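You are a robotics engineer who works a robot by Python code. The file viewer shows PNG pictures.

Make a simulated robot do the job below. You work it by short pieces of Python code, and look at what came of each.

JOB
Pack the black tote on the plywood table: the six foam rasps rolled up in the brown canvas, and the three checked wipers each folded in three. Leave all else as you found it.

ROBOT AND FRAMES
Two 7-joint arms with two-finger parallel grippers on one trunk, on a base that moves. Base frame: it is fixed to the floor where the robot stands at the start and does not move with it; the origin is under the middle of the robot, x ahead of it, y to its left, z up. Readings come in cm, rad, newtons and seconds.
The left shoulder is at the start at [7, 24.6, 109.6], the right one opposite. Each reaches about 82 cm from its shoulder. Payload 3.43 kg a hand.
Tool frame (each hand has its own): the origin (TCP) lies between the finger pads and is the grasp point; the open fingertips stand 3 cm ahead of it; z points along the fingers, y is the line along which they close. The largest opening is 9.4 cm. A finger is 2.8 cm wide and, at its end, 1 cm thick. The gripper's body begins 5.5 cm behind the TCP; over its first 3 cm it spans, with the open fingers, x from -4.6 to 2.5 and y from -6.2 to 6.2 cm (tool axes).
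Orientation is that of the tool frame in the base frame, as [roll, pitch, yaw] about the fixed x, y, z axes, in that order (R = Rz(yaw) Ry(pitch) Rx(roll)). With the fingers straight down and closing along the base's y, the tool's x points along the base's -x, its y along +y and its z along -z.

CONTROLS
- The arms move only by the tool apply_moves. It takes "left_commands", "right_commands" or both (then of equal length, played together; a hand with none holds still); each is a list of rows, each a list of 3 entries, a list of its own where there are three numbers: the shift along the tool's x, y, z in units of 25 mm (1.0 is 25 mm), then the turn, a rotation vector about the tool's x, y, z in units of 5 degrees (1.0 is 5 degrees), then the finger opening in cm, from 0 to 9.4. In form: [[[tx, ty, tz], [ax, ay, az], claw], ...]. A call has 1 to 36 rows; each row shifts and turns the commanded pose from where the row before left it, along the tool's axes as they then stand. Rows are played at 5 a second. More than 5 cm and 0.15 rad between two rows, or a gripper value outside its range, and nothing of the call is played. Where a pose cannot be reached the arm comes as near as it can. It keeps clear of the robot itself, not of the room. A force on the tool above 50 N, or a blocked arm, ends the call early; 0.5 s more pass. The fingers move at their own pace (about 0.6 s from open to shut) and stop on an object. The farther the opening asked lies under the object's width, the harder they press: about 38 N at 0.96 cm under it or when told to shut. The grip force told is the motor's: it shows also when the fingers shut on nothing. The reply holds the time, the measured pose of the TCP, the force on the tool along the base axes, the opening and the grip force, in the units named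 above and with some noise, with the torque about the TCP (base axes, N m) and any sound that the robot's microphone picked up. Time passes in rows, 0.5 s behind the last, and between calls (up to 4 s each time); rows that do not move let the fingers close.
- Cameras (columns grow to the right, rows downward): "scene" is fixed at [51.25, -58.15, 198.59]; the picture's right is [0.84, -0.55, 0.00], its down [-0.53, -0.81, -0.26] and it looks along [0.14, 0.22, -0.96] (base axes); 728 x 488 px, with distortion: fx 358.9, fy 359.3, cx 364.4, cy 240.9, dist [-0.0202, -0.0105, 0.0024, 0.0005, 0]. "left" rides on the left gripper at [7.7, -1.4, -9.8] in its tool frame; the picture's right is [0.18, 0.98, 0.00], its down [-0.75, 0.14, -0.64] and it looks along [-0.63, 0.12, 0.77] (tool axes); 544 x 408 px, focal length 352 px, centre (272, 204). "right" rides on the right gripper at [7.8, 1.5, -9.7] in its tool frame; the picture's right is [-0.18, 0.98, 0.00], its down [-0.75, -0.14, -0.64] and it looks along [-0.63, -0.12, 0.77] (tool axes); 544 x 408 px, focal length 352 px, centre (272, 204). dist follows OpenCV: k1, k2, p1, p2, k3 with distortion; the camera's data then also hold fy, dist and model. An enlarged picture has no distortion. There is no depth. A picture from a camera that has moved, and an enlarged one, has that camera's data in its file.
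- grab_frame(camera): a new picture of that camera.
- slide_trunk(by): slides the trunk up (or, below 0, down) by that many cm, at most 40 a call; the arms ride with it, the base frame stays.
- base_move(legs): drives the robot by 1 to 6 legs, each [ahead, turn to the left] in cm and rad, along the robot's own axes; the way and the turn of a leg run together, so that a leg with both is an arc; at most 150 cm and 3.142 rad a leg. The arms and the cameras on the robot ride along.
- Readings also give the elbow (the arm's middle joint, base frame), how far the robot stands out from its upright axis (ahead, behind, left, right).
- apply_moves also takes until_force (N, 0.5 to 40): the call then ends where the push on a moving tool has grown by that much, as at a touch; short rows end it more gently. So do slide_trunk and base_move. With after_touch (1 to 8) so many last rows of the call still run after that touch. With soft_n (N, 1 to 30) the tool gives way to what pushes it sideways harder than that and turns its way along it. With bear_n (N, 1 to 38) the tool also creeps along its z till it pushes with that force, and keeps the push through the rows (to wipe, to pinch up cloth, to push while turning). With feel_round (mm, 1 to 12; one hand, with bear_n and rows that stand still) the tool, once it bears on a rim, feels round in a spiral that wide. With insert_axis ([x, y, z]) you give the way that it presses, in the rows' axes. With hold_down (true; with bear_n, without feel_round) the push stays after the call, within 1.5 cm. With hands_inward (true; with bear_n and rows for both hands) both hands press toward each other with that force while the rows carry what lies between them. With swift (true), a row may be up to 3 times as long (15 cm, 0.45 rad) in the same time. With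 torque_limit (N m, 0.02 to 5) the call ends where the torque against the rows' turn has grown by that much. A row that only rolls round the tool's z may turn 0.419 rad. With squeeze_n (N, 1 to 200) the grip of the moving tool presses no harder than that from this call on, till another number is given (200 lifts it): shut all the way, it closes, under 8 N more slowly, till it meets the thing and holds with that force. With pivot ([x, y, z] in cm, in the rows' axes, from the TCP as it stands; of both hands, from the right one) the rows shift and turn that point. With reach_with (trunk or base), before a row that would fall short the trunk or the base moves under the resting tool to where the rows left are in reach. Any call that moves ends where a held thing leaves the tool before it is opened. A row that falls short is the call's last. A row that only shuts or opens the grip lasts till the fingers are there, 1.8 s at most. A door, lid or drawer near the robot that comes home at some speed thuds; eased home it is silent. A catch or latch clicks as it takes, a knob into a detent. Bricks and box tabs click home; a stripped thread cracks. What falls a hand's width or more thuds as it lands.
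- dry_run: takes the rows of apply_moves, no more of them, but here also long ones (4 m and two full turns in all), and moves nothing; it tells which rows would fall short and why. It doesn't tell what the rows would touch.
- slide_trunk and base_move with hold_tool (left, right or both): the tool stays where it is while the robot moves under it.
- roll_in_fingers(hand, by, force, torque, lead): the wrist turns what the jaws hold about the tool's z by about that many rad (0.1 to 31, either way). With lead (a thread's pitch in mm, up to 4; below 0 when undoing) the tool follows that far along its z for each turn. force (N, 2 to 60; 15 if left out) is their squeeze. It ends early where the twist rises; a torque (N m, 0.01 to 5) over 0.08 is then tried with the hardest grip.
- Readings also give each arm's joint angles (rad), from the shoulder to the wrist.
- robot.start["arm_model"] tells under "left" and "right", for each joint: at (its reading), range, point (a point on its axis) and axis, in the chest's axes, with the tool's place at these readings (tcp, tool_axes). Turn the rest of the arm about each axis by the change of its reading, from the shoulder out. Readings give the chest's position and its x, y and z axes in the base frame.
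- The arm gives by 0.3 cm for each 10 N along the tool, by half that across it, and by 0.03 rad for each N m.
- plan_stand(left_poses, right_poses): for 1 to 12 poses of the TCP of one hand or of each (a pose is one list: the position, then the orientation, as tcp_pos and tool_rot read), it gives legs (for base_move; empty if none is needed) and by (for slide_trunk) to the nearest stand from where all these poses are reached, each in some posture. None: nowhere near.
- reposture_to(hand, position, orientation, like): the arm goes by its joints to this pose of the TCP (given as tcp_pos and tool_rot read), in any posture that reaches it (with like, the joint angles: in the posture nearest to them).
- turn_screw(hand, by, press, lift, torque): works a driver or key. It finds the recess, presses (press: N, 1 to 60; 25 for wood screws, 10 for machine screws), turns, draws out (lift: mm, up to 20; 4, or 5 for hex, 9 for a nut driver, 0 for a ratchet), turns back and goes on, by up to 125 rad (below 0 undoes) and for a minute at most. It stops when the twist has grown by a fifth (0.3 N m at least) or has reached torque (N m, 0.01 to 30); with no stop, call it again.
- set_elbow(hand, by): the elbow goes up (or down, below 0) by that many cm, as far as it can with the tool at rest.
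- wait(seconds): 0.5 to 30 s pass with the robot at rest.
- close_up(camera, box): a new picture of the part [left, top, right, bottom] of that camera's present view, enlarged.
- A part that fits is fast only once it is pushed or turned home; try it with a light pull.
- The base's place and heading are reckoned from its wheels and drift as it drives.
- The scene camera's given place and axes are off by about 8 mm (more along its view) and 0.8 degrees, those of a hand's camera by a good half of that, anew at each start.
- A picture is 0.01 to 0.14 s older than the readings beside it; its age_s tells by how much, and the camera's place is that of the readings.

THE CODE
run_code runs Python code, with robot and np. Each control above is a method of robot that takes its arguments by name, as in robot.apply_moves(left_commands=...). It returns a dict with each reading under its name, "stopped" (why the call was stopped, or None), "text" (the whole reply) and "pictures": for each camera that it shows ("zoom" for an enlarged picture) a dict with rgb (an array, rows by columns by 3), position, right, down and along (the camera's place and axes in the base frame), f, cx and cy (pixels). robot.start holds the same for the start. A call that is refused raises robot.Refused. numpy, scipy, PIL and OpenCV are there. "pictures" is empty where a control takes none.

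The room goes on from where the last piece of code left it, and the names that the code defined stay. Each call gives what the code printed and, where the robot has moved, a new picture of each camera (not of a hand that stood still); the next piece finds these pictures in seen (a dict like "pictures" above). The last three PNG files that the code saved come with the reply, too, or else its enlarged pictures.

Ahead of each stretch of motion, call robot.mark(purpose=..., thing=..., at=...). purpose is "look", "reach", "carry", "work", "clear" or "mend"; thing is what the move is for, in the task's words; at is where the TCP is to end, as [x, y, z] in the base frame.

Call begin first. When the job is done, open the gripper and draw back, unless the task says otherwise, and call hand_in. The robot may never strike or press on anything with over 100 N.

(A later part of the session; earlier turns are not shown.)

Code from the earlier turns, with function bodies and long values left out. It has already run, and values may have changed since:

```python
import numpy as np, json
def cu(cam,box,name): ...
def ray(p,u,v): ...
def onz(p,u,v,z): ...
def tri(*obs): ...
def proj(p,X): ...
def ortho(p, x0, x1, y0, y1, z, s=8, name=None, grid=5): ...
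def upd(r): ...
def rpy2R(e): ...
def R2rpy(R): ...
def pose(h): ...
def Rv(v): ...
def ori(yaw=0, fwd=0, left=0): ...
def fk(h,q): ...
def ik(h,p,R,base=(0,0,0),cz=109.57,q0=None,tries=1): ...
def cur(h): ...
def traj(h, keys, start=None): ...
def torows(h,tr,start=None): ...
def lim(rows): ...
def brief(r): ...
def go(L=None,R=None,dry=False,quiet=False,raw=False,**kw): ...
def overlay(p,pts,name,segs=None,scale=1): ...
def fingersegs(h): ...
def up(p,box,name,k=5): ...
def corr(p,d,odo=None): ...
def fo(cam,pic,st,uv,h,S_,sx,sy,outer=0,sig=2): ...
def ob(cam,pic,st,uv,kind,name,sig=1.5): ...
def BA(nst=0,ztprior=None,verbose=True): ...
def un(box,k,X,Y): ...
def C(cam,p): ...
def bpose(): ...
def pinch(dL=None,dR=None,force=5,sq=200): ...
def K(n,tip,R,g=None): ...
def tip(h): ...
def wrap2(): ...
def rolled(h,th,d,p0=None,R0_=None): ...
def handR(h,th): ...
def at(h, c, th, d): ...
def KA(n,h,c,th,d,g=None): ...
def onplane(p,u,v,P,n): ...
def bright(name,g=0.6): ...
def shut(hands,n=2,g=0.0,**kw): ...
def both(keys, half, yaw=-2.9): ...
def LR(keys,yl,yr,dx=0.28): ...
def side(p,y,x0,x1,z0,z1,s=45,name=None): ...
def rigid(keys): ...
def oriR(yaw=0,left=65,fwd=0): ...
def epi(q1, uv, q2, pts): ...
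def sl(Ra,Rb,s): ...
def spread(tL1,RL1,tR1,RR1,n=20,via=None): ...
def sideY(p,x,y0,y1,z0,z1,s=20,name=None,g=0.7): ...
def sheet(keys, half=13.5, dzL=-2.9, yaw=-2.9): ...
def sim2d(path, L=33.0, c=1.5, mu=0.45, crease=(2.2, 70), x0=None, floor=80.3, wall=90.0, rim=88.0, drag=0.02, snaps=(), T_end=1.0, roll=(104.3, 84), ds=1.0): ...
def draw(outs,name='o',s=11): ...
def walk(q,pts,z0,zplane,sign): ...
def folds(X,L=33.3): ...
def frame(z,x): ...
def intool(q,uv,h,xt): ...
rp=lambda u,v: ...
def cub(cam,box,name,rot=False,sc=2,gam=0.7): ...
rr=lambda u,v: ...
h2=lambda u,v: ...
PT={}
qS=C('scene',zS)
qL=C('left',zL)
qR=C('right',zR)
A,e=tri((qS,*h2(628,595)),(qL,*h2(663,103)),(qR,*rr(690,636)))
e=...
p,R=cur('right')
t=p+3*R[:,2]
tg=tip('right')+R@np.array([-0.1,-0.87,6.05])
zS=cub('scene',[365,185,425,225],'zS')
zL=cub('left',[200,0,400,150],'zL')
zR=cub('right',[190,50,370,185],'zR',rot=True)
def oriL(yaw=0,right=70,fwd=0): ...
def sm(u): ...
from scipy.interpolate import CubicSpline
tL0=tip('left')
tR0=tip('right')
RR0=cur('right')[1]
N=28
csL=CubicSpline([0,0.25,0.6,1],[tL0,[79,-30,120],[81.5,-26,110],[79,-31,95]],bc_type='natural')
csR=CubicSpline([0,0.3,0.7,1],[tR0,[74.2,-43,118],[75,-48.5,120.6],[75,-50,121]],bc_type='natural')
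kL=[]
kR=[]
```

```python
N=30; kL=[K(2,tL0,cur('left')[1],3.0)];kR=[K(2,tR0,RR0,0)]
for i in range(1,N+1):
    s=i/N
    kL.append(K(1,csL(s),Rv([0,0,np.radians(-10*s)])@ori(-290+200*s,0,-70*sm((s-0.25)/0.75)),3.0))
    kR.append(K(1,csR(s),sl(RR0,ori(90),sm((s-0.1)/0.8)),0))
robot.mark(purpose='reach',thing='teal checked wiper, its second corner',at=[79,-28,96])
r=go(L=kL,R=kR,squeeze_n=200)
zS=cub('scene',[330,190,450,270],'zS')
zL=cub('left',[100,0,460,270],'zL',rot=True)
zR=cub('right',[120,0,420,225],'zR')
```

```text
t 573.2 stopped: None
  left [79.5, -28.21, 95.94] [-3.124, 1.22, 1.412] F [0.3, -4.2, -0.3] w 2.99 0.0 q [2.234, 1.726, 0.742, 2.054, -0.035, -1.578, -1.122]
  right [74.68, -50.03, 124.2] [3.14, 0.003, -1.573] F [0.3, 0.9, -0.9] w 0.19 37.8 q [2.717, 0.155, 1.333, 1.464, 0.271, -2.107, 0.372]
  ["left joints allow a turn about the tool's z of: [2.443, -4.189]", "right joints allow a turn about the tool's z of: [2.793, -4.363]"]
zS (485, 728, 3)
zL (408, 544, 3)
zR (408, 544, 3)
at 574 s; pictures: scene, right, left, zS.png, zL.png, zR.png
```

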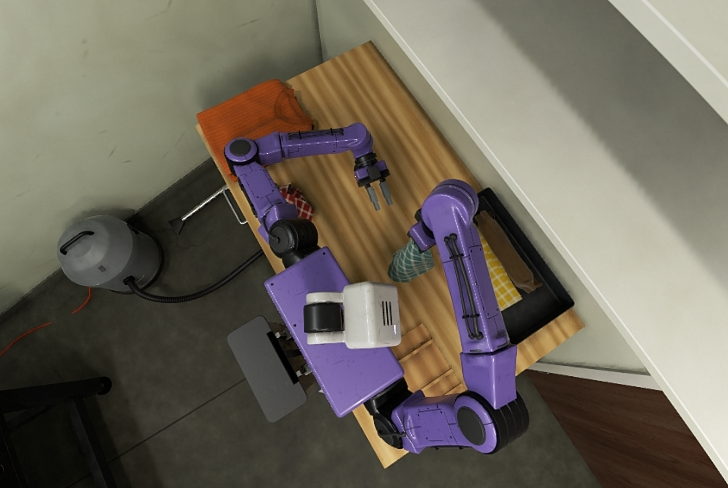

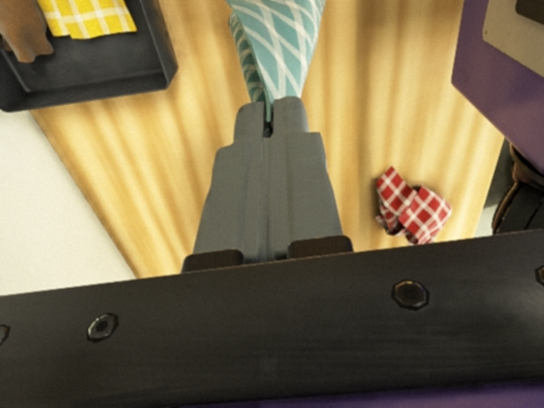

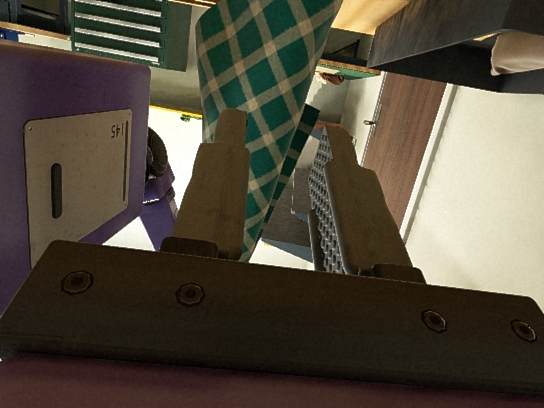

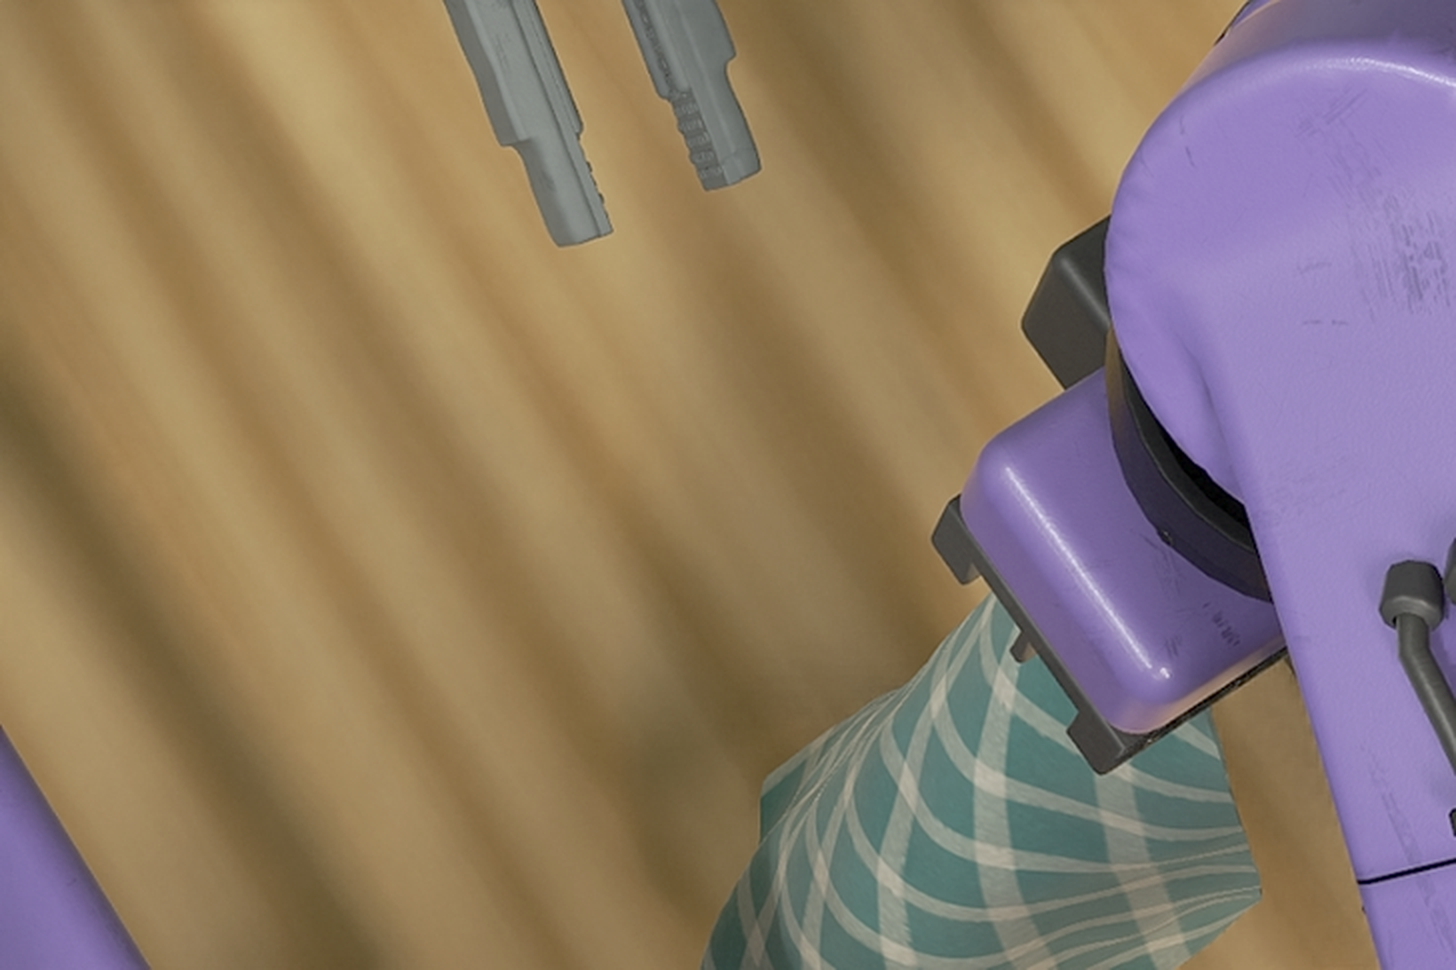

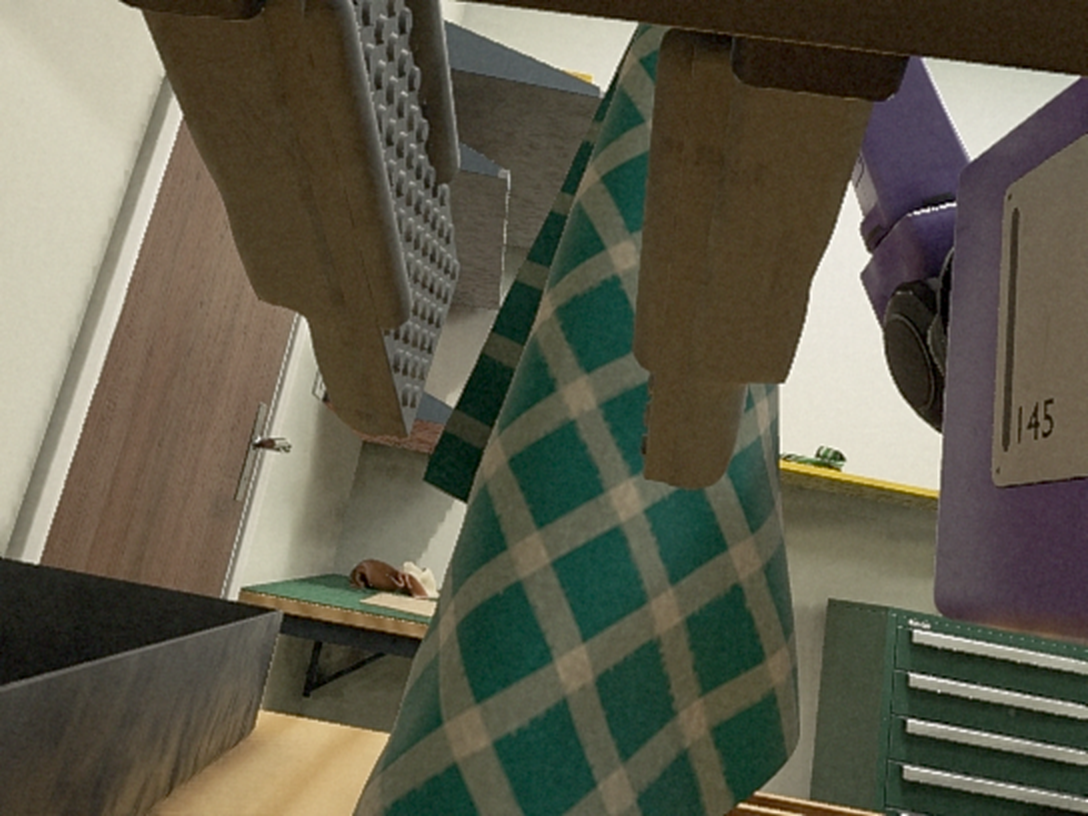

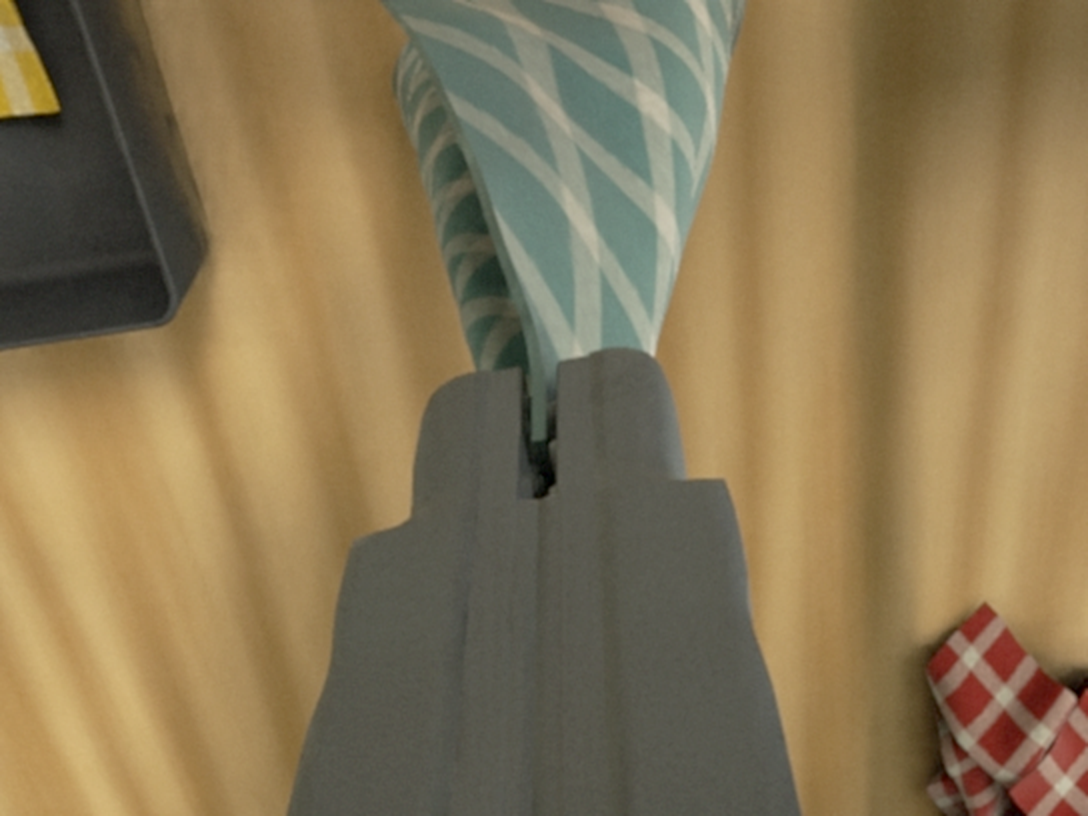

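```python
zS=cub('scene',[380,235,452,283],'zS')
zL=cub('left',[250,70,370,160],'zL',rot=True,gam=0.55)
zL0=cub('left',[130,0,410,210],'zL0',rot=True,gam=0.6)
```

```text
zS (485, 728, 3)
zL (408, 544, 3)
zL0 (408, 544, 3)
at 574 s; pictures: zS.png, zL.png, zL0.png
```

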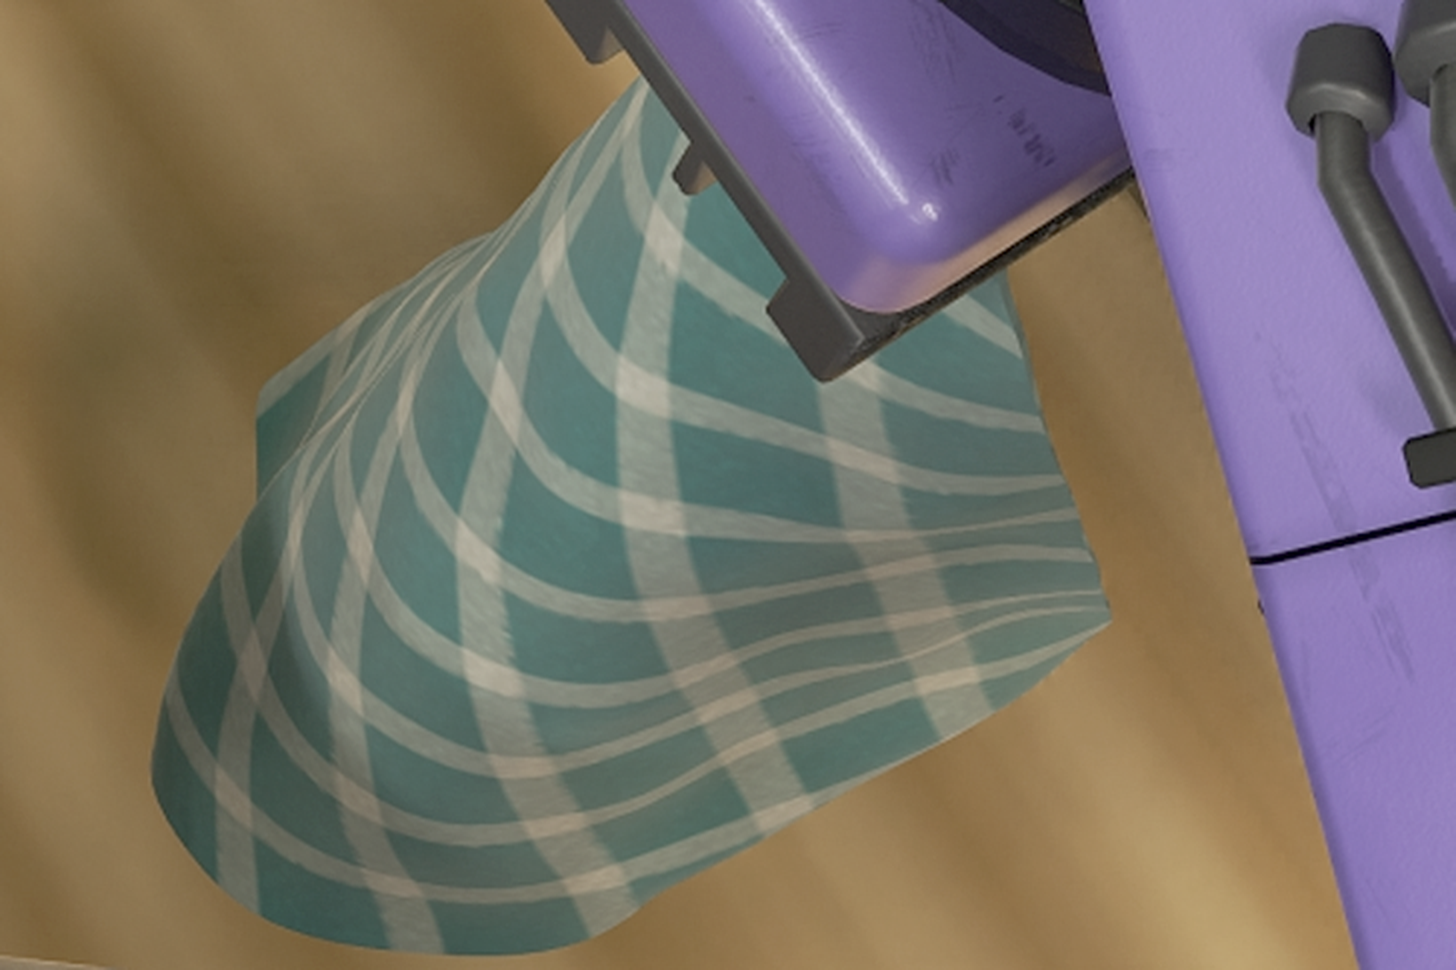

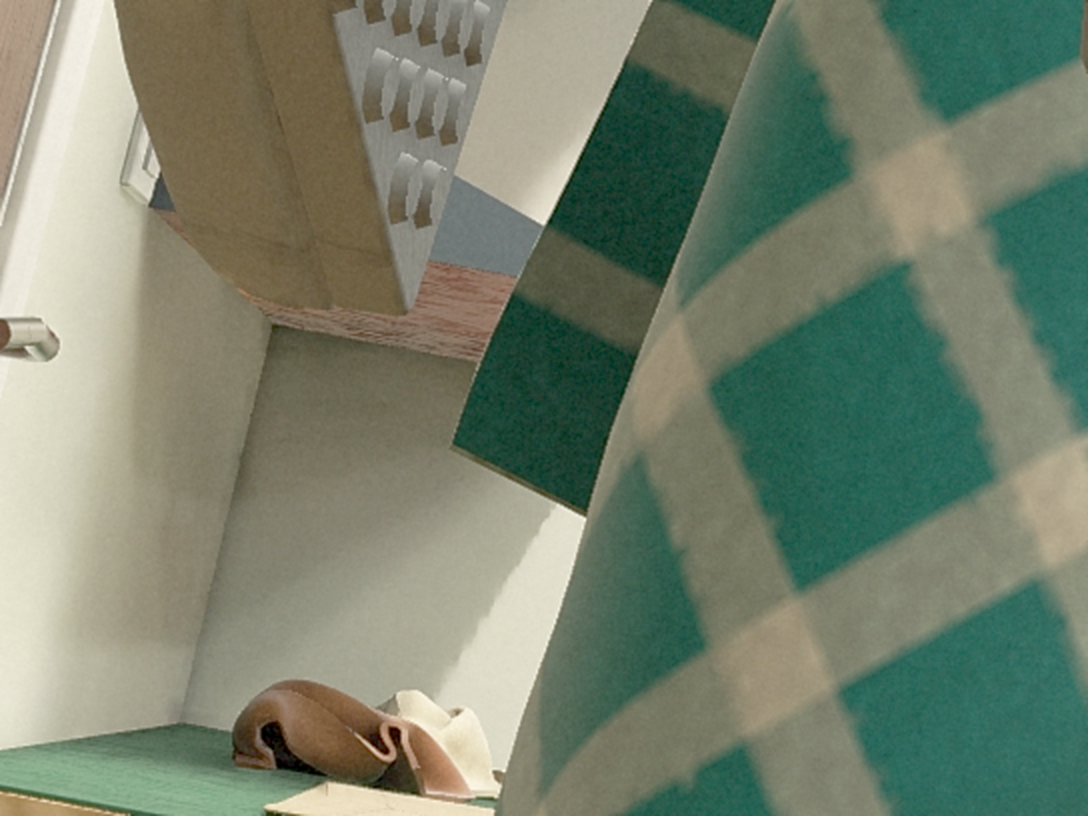

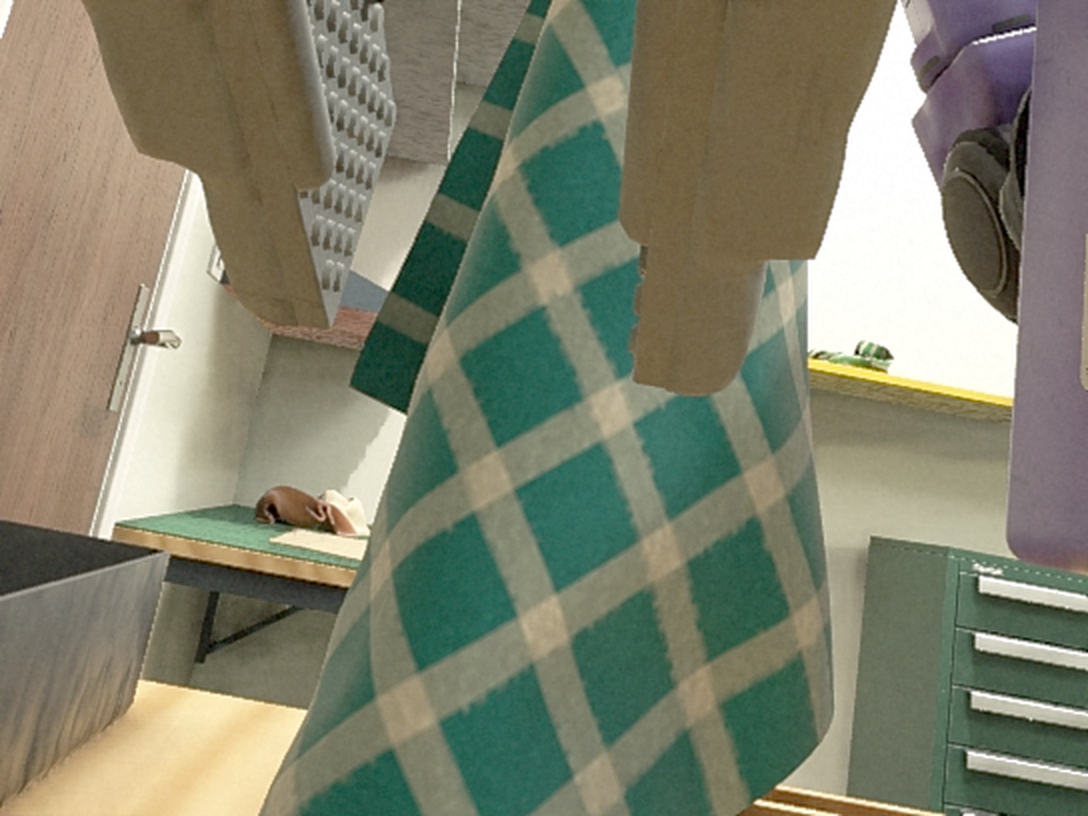

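```python
qS=C('scene',zS); qL=C('left',zL); qL0=C('left',zL0)
D,e=tri((qS,*h2(1111,622)),(qL,*rr(453,446))); print(D,e,np.linalg.norm(D-tip('right')),tip('right'))
for uv in [(525,260),(640,25)]:
    print(epi(qL,rr(*uv),qS,[h2(1111,622),h2(1090,555),h2(1060,480),h2(1025,360)]))
print(epi(qL,rr(585,515),qS,[h2(1111,622),h2(1050,668),h2(990,715),h2(810,812)]))
for uv in [(990,715),(810,812),(630,915)]:
    o,d=ray(qS,*h2(*uv)); print([ (o+d*(z-o[2])/d[2]).round(1) for z in (D[2]-1,D[2]-3)])
print(onz(qS,*h2(258,400),82),onz(qS,*h2(160,780),90))
```

```text
[ 81.33 -54.28  94.46] [0.34, 0.34] 27.884526080818922 [ 74.68 -50.02 121.2 ]
(array([ 80.85, -54.37,  96.64]), 0.19, array([555.5, 311. ]))
(array([ 80.04, -54.51,  99.64]), 0.13, array([555.5, 311. ]))
(array([ 79.35, -54.35,  93.9 ]), 0.02, array([488.79, 360.84]))
[array([ 79.7, -54.3,  93.5]), array([ 80.2, -54.3,  91.5])]
[array([ 76.6, -54.1,  93.5]), array([ 77.1, -54. ,  91.5])]
[array([ 73.5, -53.8,  93.5]), array([ 73.9, -53.7,  91.5])]
[ 75.78 -42.95  82.  ] [ 69.52 -48.08  90.  ]
at 574 s; pictures: none, as the robot has not moved
```

```python
TH=82; Rz_=Rv([0,0,np.radians(TH)]); tR=tip('right'); tRc=cur('right')[0]+3*cur('right')[1][:,2]
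D1=tR+Rz_@(D-tR); u1=Rz_@np.array([-0.24,0,0.97]); v1=Rz_@np.array([-0.97,0,-0.24])
RD=frame(v1,-u1); tD=D1+1.4*u1+1.4*v1; print(D1,tD)
kR=[K(6,tRc,ori(90+TH/2),0),K(6,tRc,ori(90+TH),0)]
kL=[K(12,tD-6.5*RD[:,2],RD,2.6)]
r=go(L=kL,R=kR)
zS=cub('scene',[370,205,460,265],'zS')
zL=cub('left',[160,0,420,195],'zL',rot=True,gam=0.6)
zR=cub('right',[150,0,390,180],'zR')
```

```text
[ 79.82 -44.02  94.46] [ 79.58 -45.7   95.48]
t 576.8 stopped: None
  left [80.85, -36.59, 97.63] [-3.108, 1.326, 1.463] F [-0.4, -4.2, -0.9] w 2.59 0.1 q [2.217, 1.499, 0.672, 2.147, 0.08, -1.192, -1.365]
  right [74.72, -49.97, 124.21] [-3.142, -0.002, -0.141] F [0.1, 0.3, -1.0] w 0.19 38.1 q [2.347, 0.161, 1.761, 1.461, 0.131, -2.431, -0.583]
  ["left joints allow a turn about the tool's z of: [1.571, -5.061]", "right joints allow a turn about the tool's z of: [4.189, -2.793]"]
zS (485, 728, 3)
zL (408, 544, 3)
zR (408, 544, 3)
at 578 s; pictures: scene, right, left, zS.png, zL.png, zR.png
```

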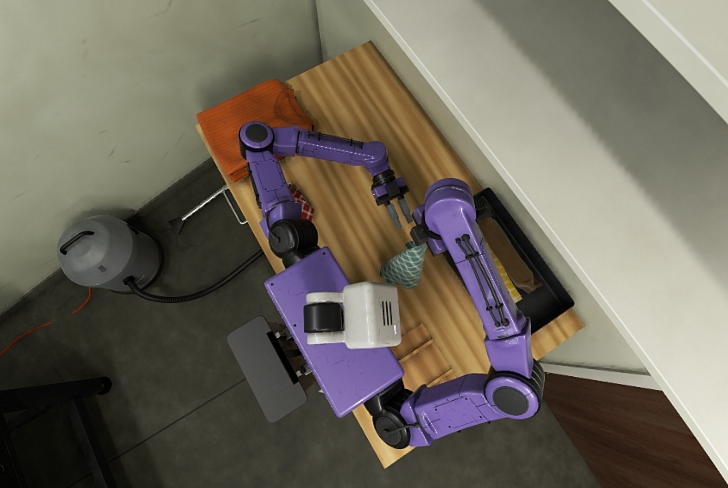

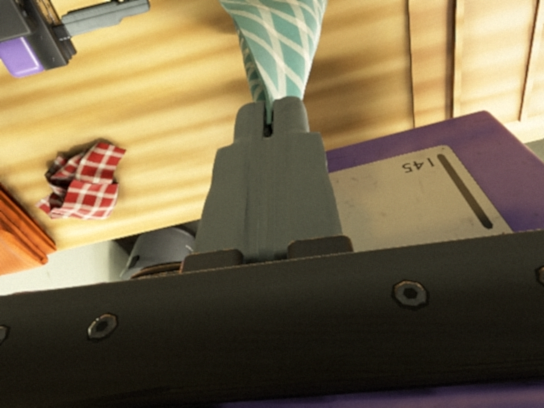

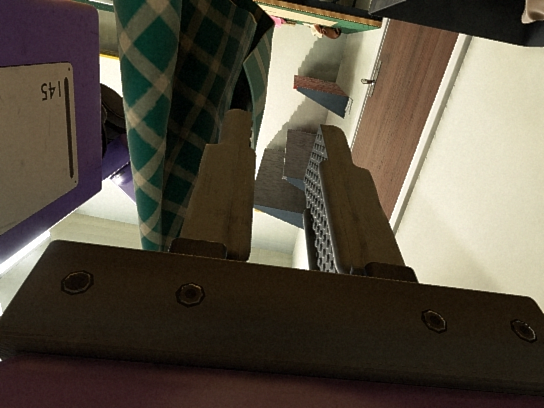

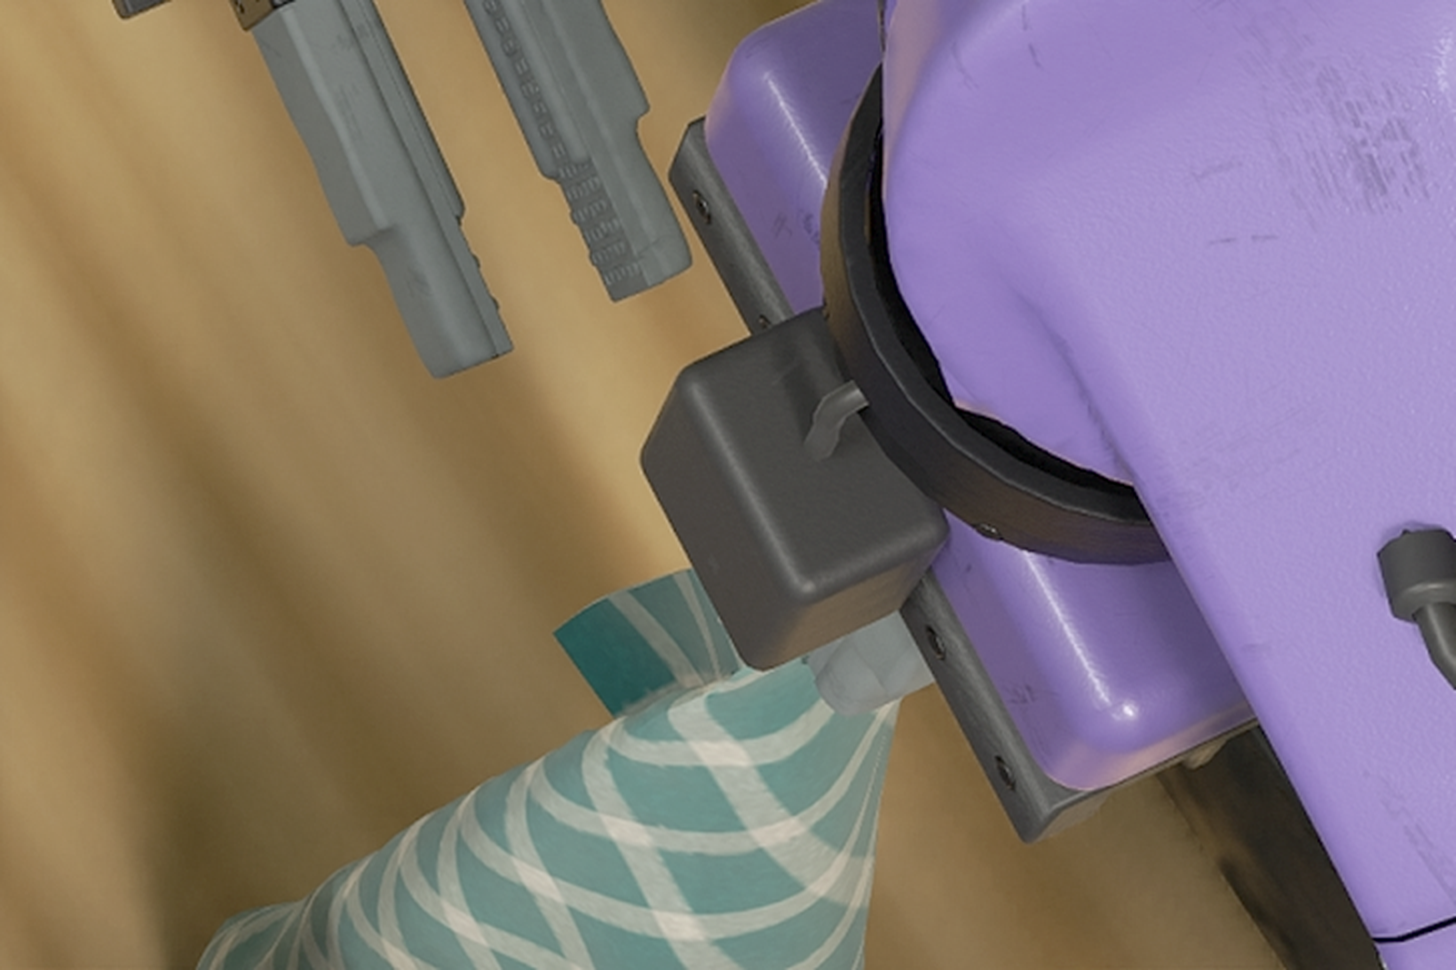

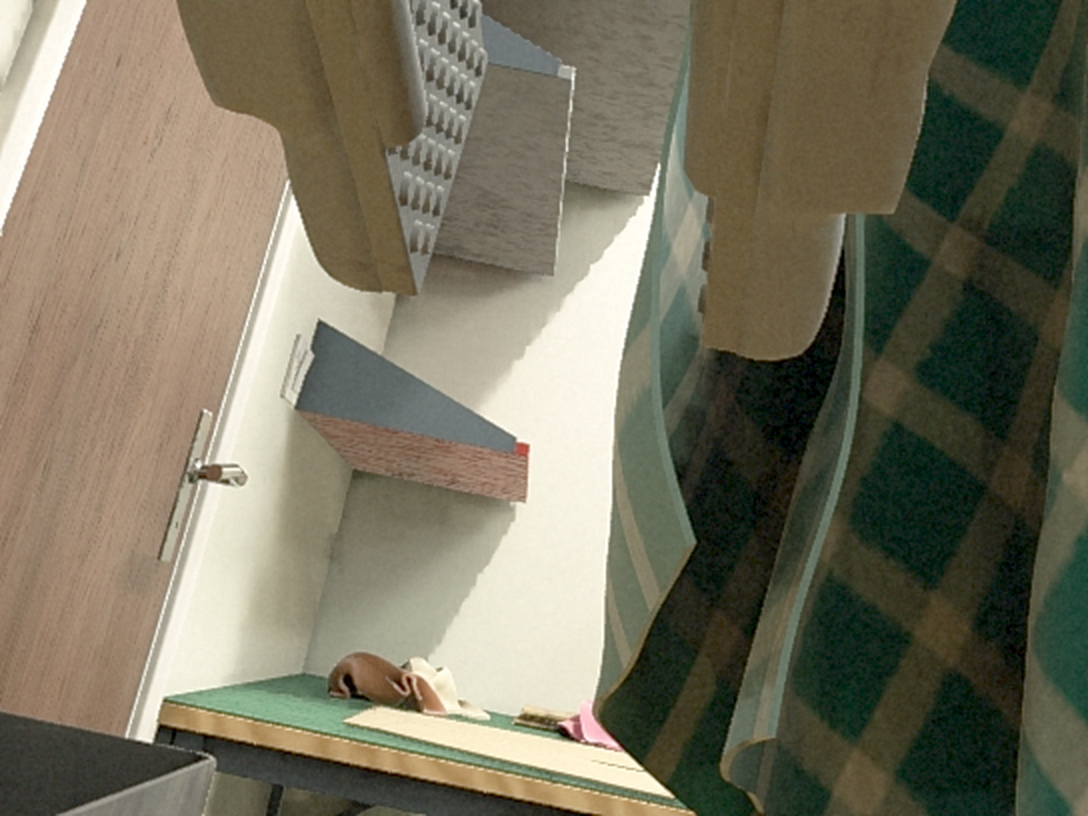

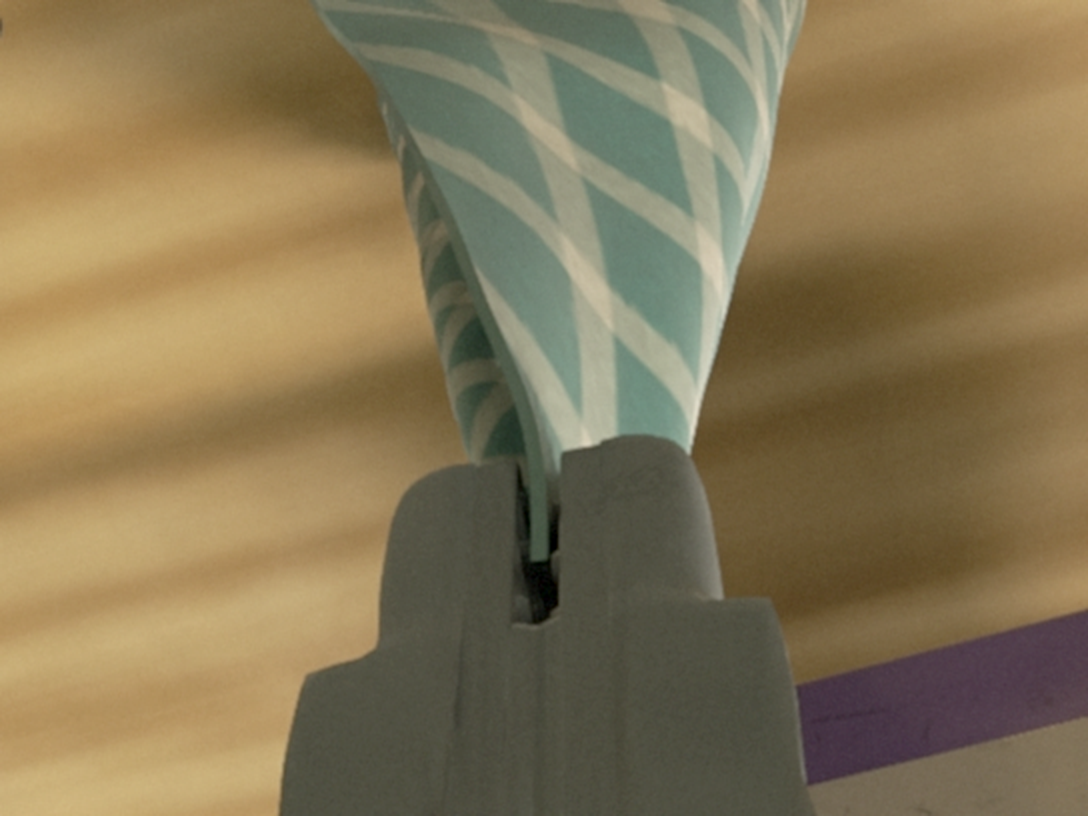

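```python
qS=C('scene',zS); qL=C('left',zL)
p,R=pose('left'); t=tip('left')
D,e=tri((qS,*h2(555,633)),(qL,*rr(695,543))); print(D,e,(R.T@(D-t)).round(2),np.linalg.norm(D-tip('right')))
for uv in [(665,440),(655,350),(660,230)]:
    X,e,w=epi(qL,rr(*uv),qS,[h2(555,633),h2(580,612),h2(620,592),h2(690,570)]); print('edge',X.round(2),e,w*2,(R.T@(X-t)).round(2))
for uv in [(660,605),(635,665)]:
    X,e,w=epi(qL,rr(*uv),qS,[h2(555,633),h2(615,718),h2(660,780)]); print('low',X.round(2),e,w*2,(R.T@(X-t)).round(2))
for uv in [(620,592),(685,572)]:
    X,e,w=epi(qS,h2(*uv),qL,[rr(695,543),rr(668,450),rr(655,370),rr(655,280),rr(665,170),rr(690,40)]); print('edge2',X.round(2),e,np.array([1086,814])-w*2,(R.T@(X-t)).round(2))
X,e,w=epi(qS,h2(615,718),qL,[rr(695,543),rr(660,605),rr(635,665),rr(598,708)]); print('low2',X.round(2),e,np.array([1086,814])-w*2,(R.T@(X-t)).round(2))
```

```text
[ 78.1  -43.89  94.23] [0.09, 0.09] [ 1.47 -1.68  5.21] 27.85957337835337
edge [ 78.73 -44.02  95.37] 0.01 [599.31 602.34] [ 0.35 -1.04  4.97]
edge [ 79.04 -44.28  96.48] 0.0 [629.66 588.97] [-0.78 -0.71  4.91]
edge [ 79.21 -44.69  98.15] 0.01 [663.45 578.34] [-2.5  -0.49  4.88]
low [ 78.16 -46.67  93.61] 0.0 [644.48 758.62] [ 1.4  -1.22  8.02]
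low [ 78.36 -46.63  92.83] 0.0 [646.03 760.76] [ 2.18 -1.02  8.14]
edge2 [ 78.96 -44.18  96.11] 0.0 [656.34 378.28] [-0.4  -0.79  4.91]
edge2 [ 79.28 -44.97  99.29] 0.0 [667.59 156.55] [-3.67 -0.39  4.87]
low2 [ 77.95 -45.83  94.38] 0.0 [693.79 545.14] [ 0.85 -1.55  7.06]
at 578 s; pictures: none, as the robot has not moved
```

```python
p,R=cur('left')
tg=tip('left')+R@np.array([0.05,-1.1,6.4])
robot.mark(purpose='reach',thing='teal checked wiper, its second corner',at=[float(x) for x in (tg-3*R[:,2]).round(1)])
r=go(L=[K(2,tg-3.2*R[:,2],R,2.4),K(3,tg,R,2.4)])
zS=cub('scene',[385,220,439,256],'zS')
zL=cub('left',[190,40,370,175],'zL',rot=True,gam=0.6)
```

```text
t 579.6 stopped: None
  left [78.91, -42.62, 95.93] [-3.108, 1.326, 1.461] F [0.2, -4.0, -1.0] w 2.29 0.1 q [2.126, 1.347, 0.677, 2.253, 0.103, -0.913, -1.566]
  right [74.69, -50.02, 124.19] [-3.142, -0.002, -0.141] F [0.1, 0.2, -0.9] w 0.19 38.5 q [2.347, 0.162, 1.761, 1.464, 0.131, -2.429, -0.581]
  ["left joints allow a turn about the tool's z of: [1.571, -5.236]"]
zS (485, 728, 3)
zL (408, 544, 3)
at 580 s; pictures: scene, left, zS.png, zL.png
```

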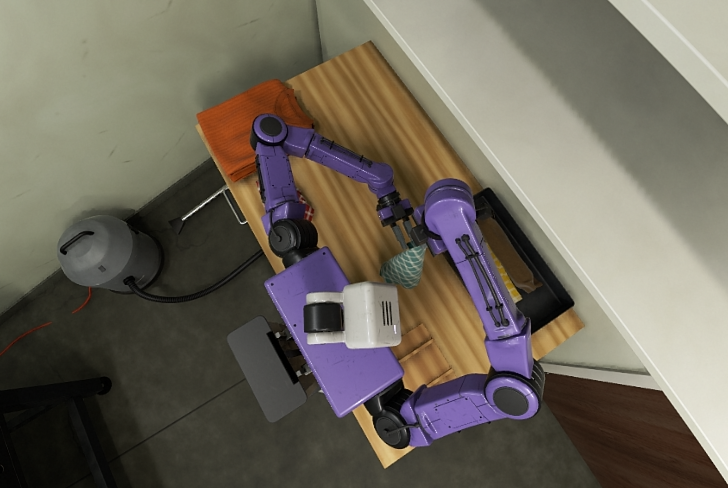

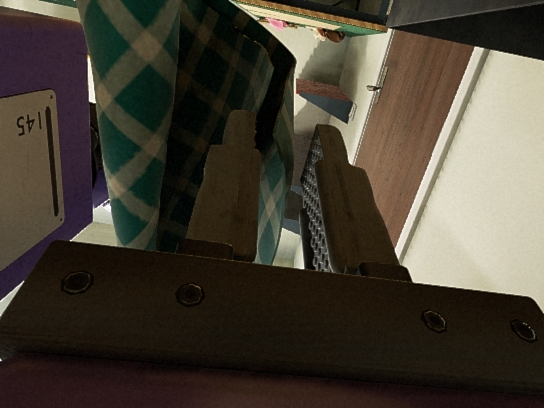

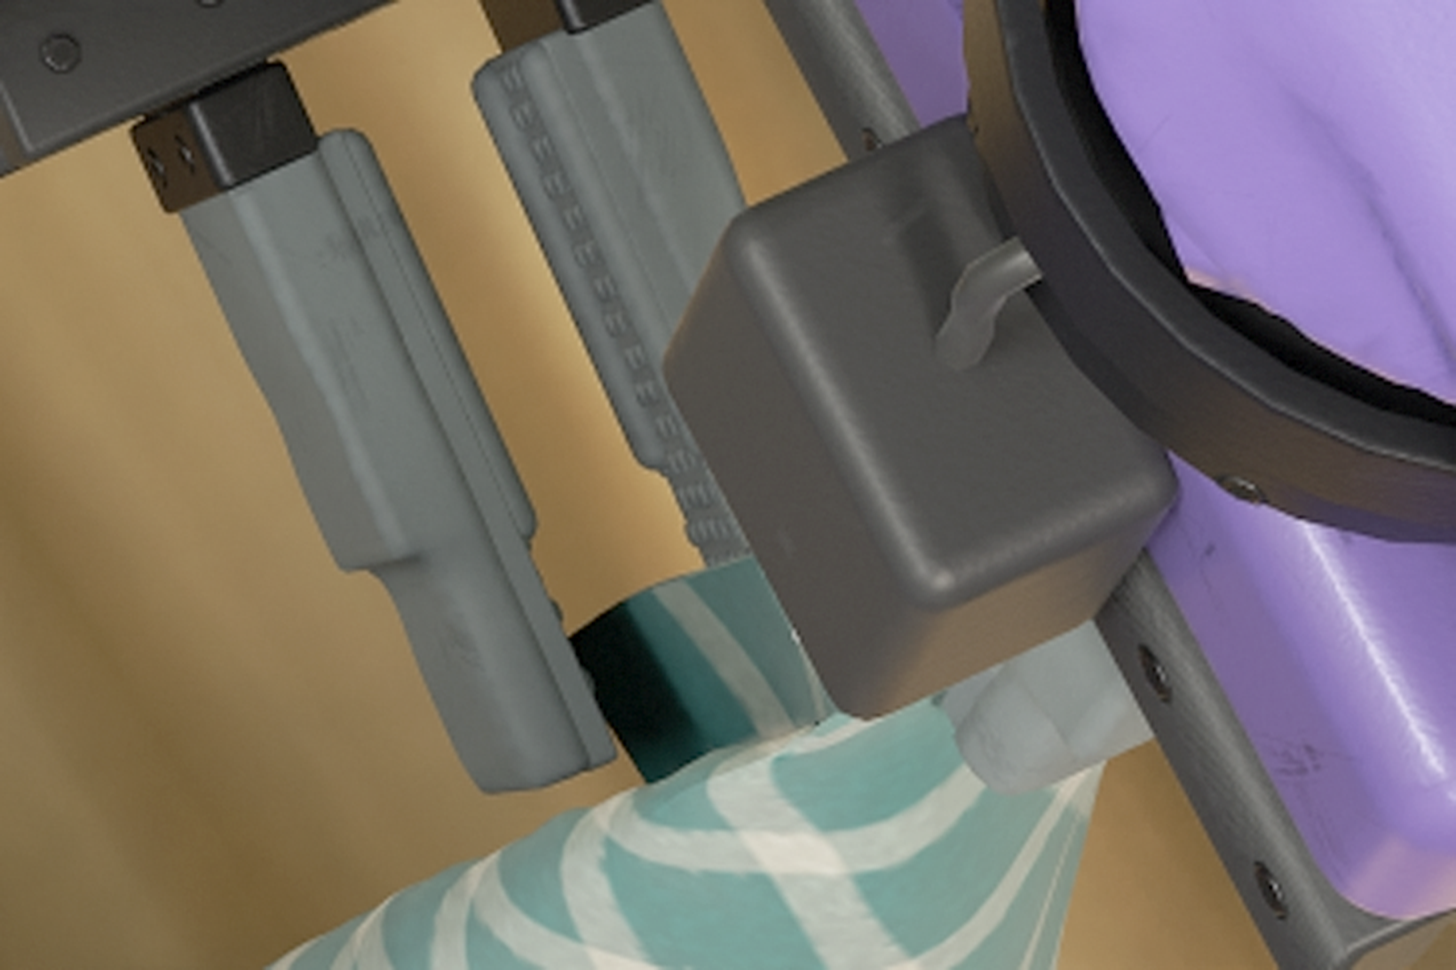

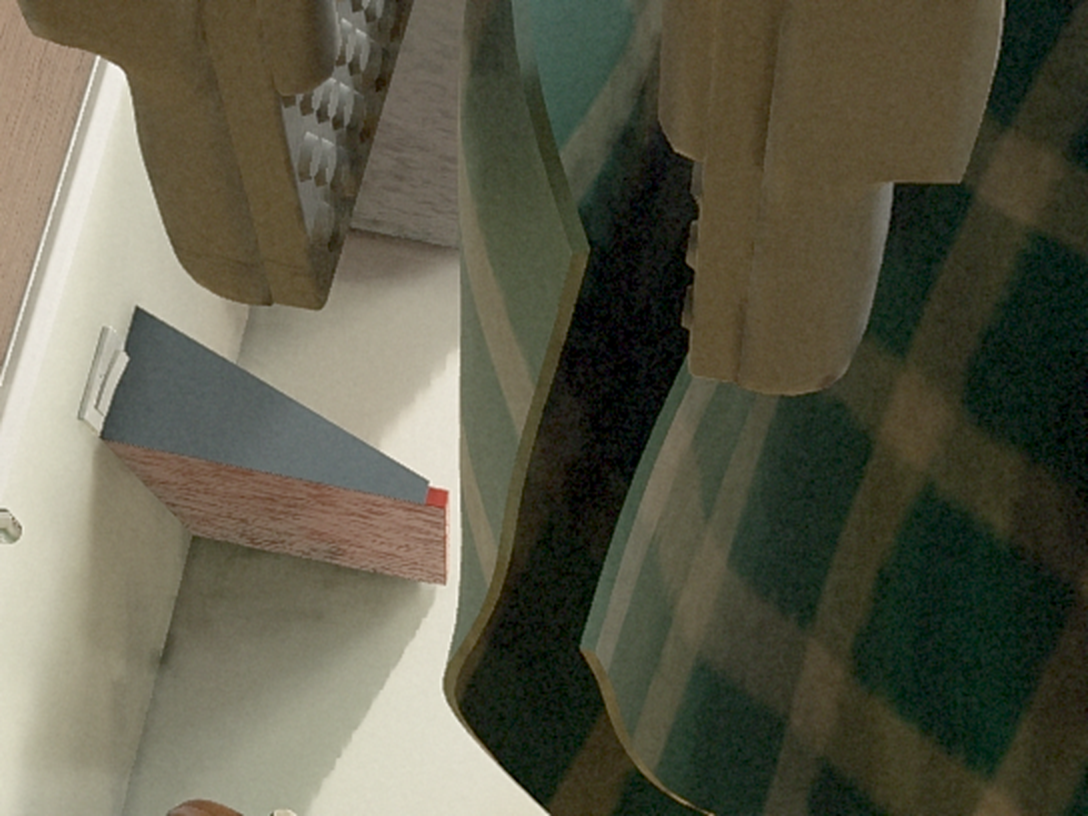

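```python
shut(['left'],n=2)
def oriS(f=0,side=22): return Rv([0,-np.radians(f),0])@Rv([np.radians(side),0,0])@ori(270)
Qy=Rv([0,0,np.radians(-2.9)])
kL,kR=spread([84.6,-49.5,118],Qy@ori(-90,45),[83.3,-74.5,118],Qy@oriS(45,25),n=20)
go(L=kL,R=kR,dry=True)
```

```text
[('left', 0.19, 38.1, [0.4, -3.8, -1.0])] None
{'left_commands': array([1.61, 0.1 ]), 'right_commands': array([1.99, 0.12])} 20 right hand would fall short: row 19, 20 (row 19: joint 3, 7 at its end (1 is at the shoulder); short by 0.6 cm and 0.052 rad; another posture of the arm reaches the last pose; with reach_with the robot looks for a place from which the rows are in reach)
at 581 s; pictures: scene, left
```

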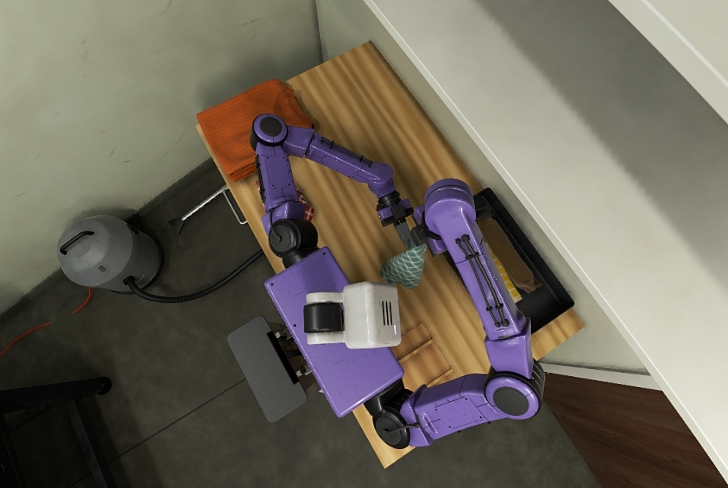

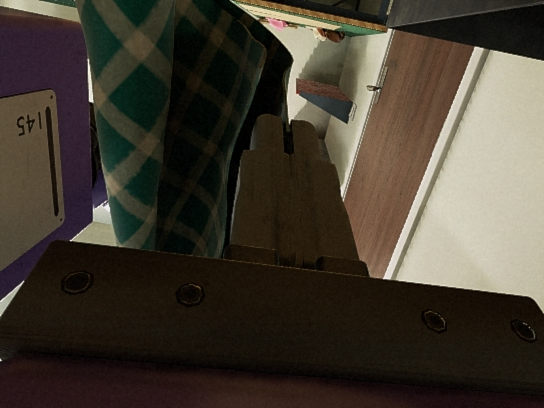

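```python
def oriS(f=0,side=22,yaw=270): return Rv([0,-np.radians(f),0])@Rv([np.radians(side),0,0])@ori(yaw)
def tryR(keys,yaw,side):
    ks=[K(1,[79,-62,121],Qy@oriS(keys[0][2]/2,side/2,(172+yaw)/2),0)]
    for x,z,f in keys: ks.append(K(1,[x-0.7,-77,z],Qy@oriS(f,side,yaw),0))
    tr=traj('right',ks); txt=robot.dry_run(right_commands=torows('right',tr))['text']; print(yaw,side,[k[2] for k in keys],txt[:260])
for yaw in(270,255):
  for side in(22,):
    for ft in(45,35,25):
        tryR([(85,122,ft),(93,122,ft),(91,116,ft),(98,111,ft),(102.6,104,min(ft,35)),(92.3,94,20),(97.6,88,4),(103,83.5,-15)],yaw,side)
```

```text
270 22 [45, 45, 45, 45, 35, 20, 4, -15] right hand would fall short: row 2, 3, 4, 5, 6, 7, 8, 9 (row 2: joint 3, 7 at its end (1 is at the shoulder); short by 1.0 cm and 0.07 rad; another posture of the arm reaches the last pose; with reach_with the robot looks for a place from which the rows are in
270 22 [35, 35, 35, 35, 35, 20, 4, -15] right hand would fall short: row 4, 5, 6, 7, 8, 9 (row 4: joint 3, 7 at its end (1 is at the shoulder); short by 6.4 cm and 0.017 rad; another posture of the arm reaches the last pose; with reach_with the robot looks for a place from which the rows are in reac
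270 22 [25, 25, 25, 25, 25, 20, 4, -15] right hand would fall short: row 5, 6, 7, 8, 9 (row 5: joint 3, 7 at its end (1 is at the shoulder); short by 6.3 cm and 0.0 rad; another posture of the arm reaches the last pose; with reach_with the robot looks for a place from which the rows are in reach)
255 22 [45, 45, 45, 45, 35, 20, 4, -15] right hand would fall short: row 4, 5, 6, 7, 8, 9 (row 4: joint 3, 7 at its end (1 is at the shoulder); short by 3.3 cm and 0.017 rad; another posture of the arm reaches the last pose; with reach_with the robot looks for a place from which the rows are in reac
255 22 [35, 35, 35, 35, 35, 20, 4, -15] right hand would fall short: row 5, 6, 7, 8, 9 (row 5: joint 3, 7 at its end (1 is at the shoulder); short by 3.3 cm and 0.0 rad; another posture of the arm reaches the last pose; with reach_with the robot looks for a place from which the rows are in reach)
255 22 [25, 25, 25, 25, 25, 20, 4, -15] right hand would fall short: row 6, 7, 8, 9 (row 6: joint 3, 7 at its end (1 is at the shoulder); short by 4.3 cm and 0.017 rad; another posture of the arm reaches the last pose; with reach_with the robot looks for a place from which the rows are in reach)
at 581 s; pictures: scene
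```

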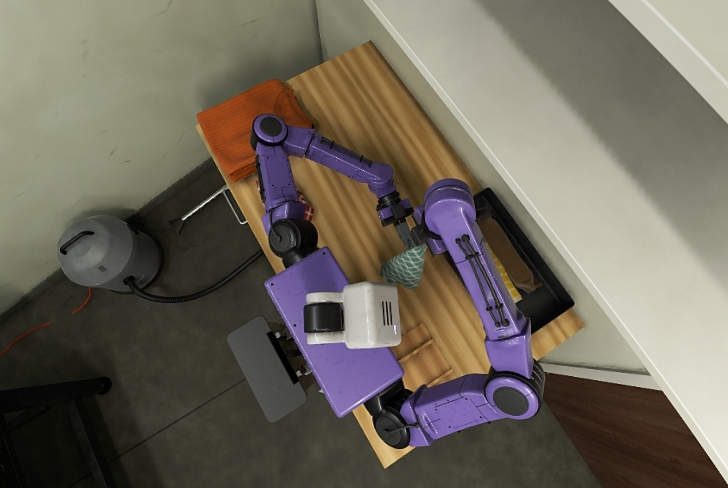

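```python
for side in(15,30):
    tryR([(85,123,60),(93,123,66),(91,116,59),(98,111,52),(102.6,104,43),(92.3,94,30),(97.6,88,12),(103,83.5,0)],180,side)
kL,kR=spread([83.6,-50,119],Qy@ori(-90,50),[83.6,-74.8,119],Qy@oriS(55,30,180),n=20)
go(L=kL,R=kR,dry=True)
```

```text
180 15 [60, 66, 59, 52, 43, 30, 12, 0] every row is in reach
180 30 [60, 66, 59, 52, 43, 30, 12, 0] every row is in reach
{'left_commands': array([1.66, 0.1 ]), 'right_commands': array([2.09, 0.07])} 20 every row is in reach
at 581 s; pictures: scene
```

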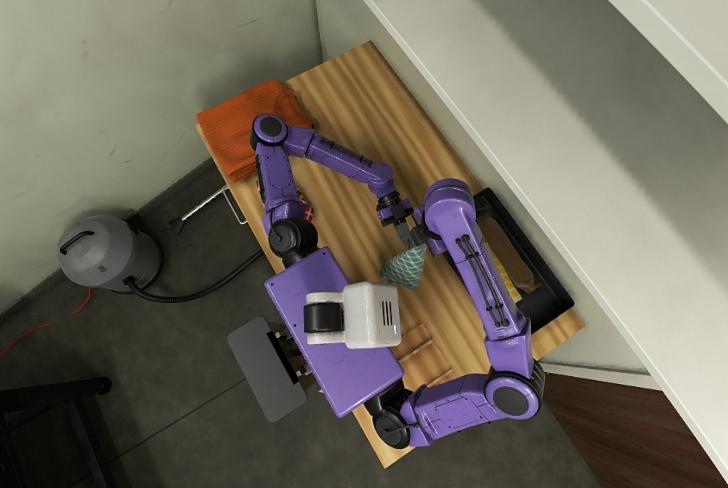

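```python
kL,kR=spread([83.6,-50,120.3],Qy@ori(-90,50),[83.8,-75.2,119.6],Qy@oriS(58,30,180),n=21)
robot.mark(purpose='work',thing='teal checked wiper, spread to fold',at=[81.3,-50,122.2])
r=go(L=kL,R=kR)
zS=cub('scene',[400,190,580,340],'zS')
zL=cub('left',[0,0,544,408],'zL',gam=0.7)
zR=cub('right',[0,0,544,408],'zR')
```

```text
t 585.6 stopped: None
  left [81.51, -50.02, 122.07] [2.279, -0.005, 1.52] F [0.9, -1.8, 0.3] w 0.19 38.0 q [2.7, 0.583, 1.429, 2.131, -0.843, -1.737, 0.464]
  right [81.2, -76.63, 121.09] [-2.609, -1.014, -0.059] F [1.1, 1.7, -0.5] w 0.19 38.0 q [1.864, 1.632, 2.126, 2.449, -0.955, -1.262, -2.054]
  ["left joints allow a turn about the tool's z of: [4.189, -2.618]", "right joints allow a turn about the tool's z of: [5.061, -0.873]"]
zS (485, 728, 3)
zL (408, 544, 3)
zR (408, 544, 3)
at 587 s; pictures: scene, right, left, zS.png, zL.png, zR.png
```

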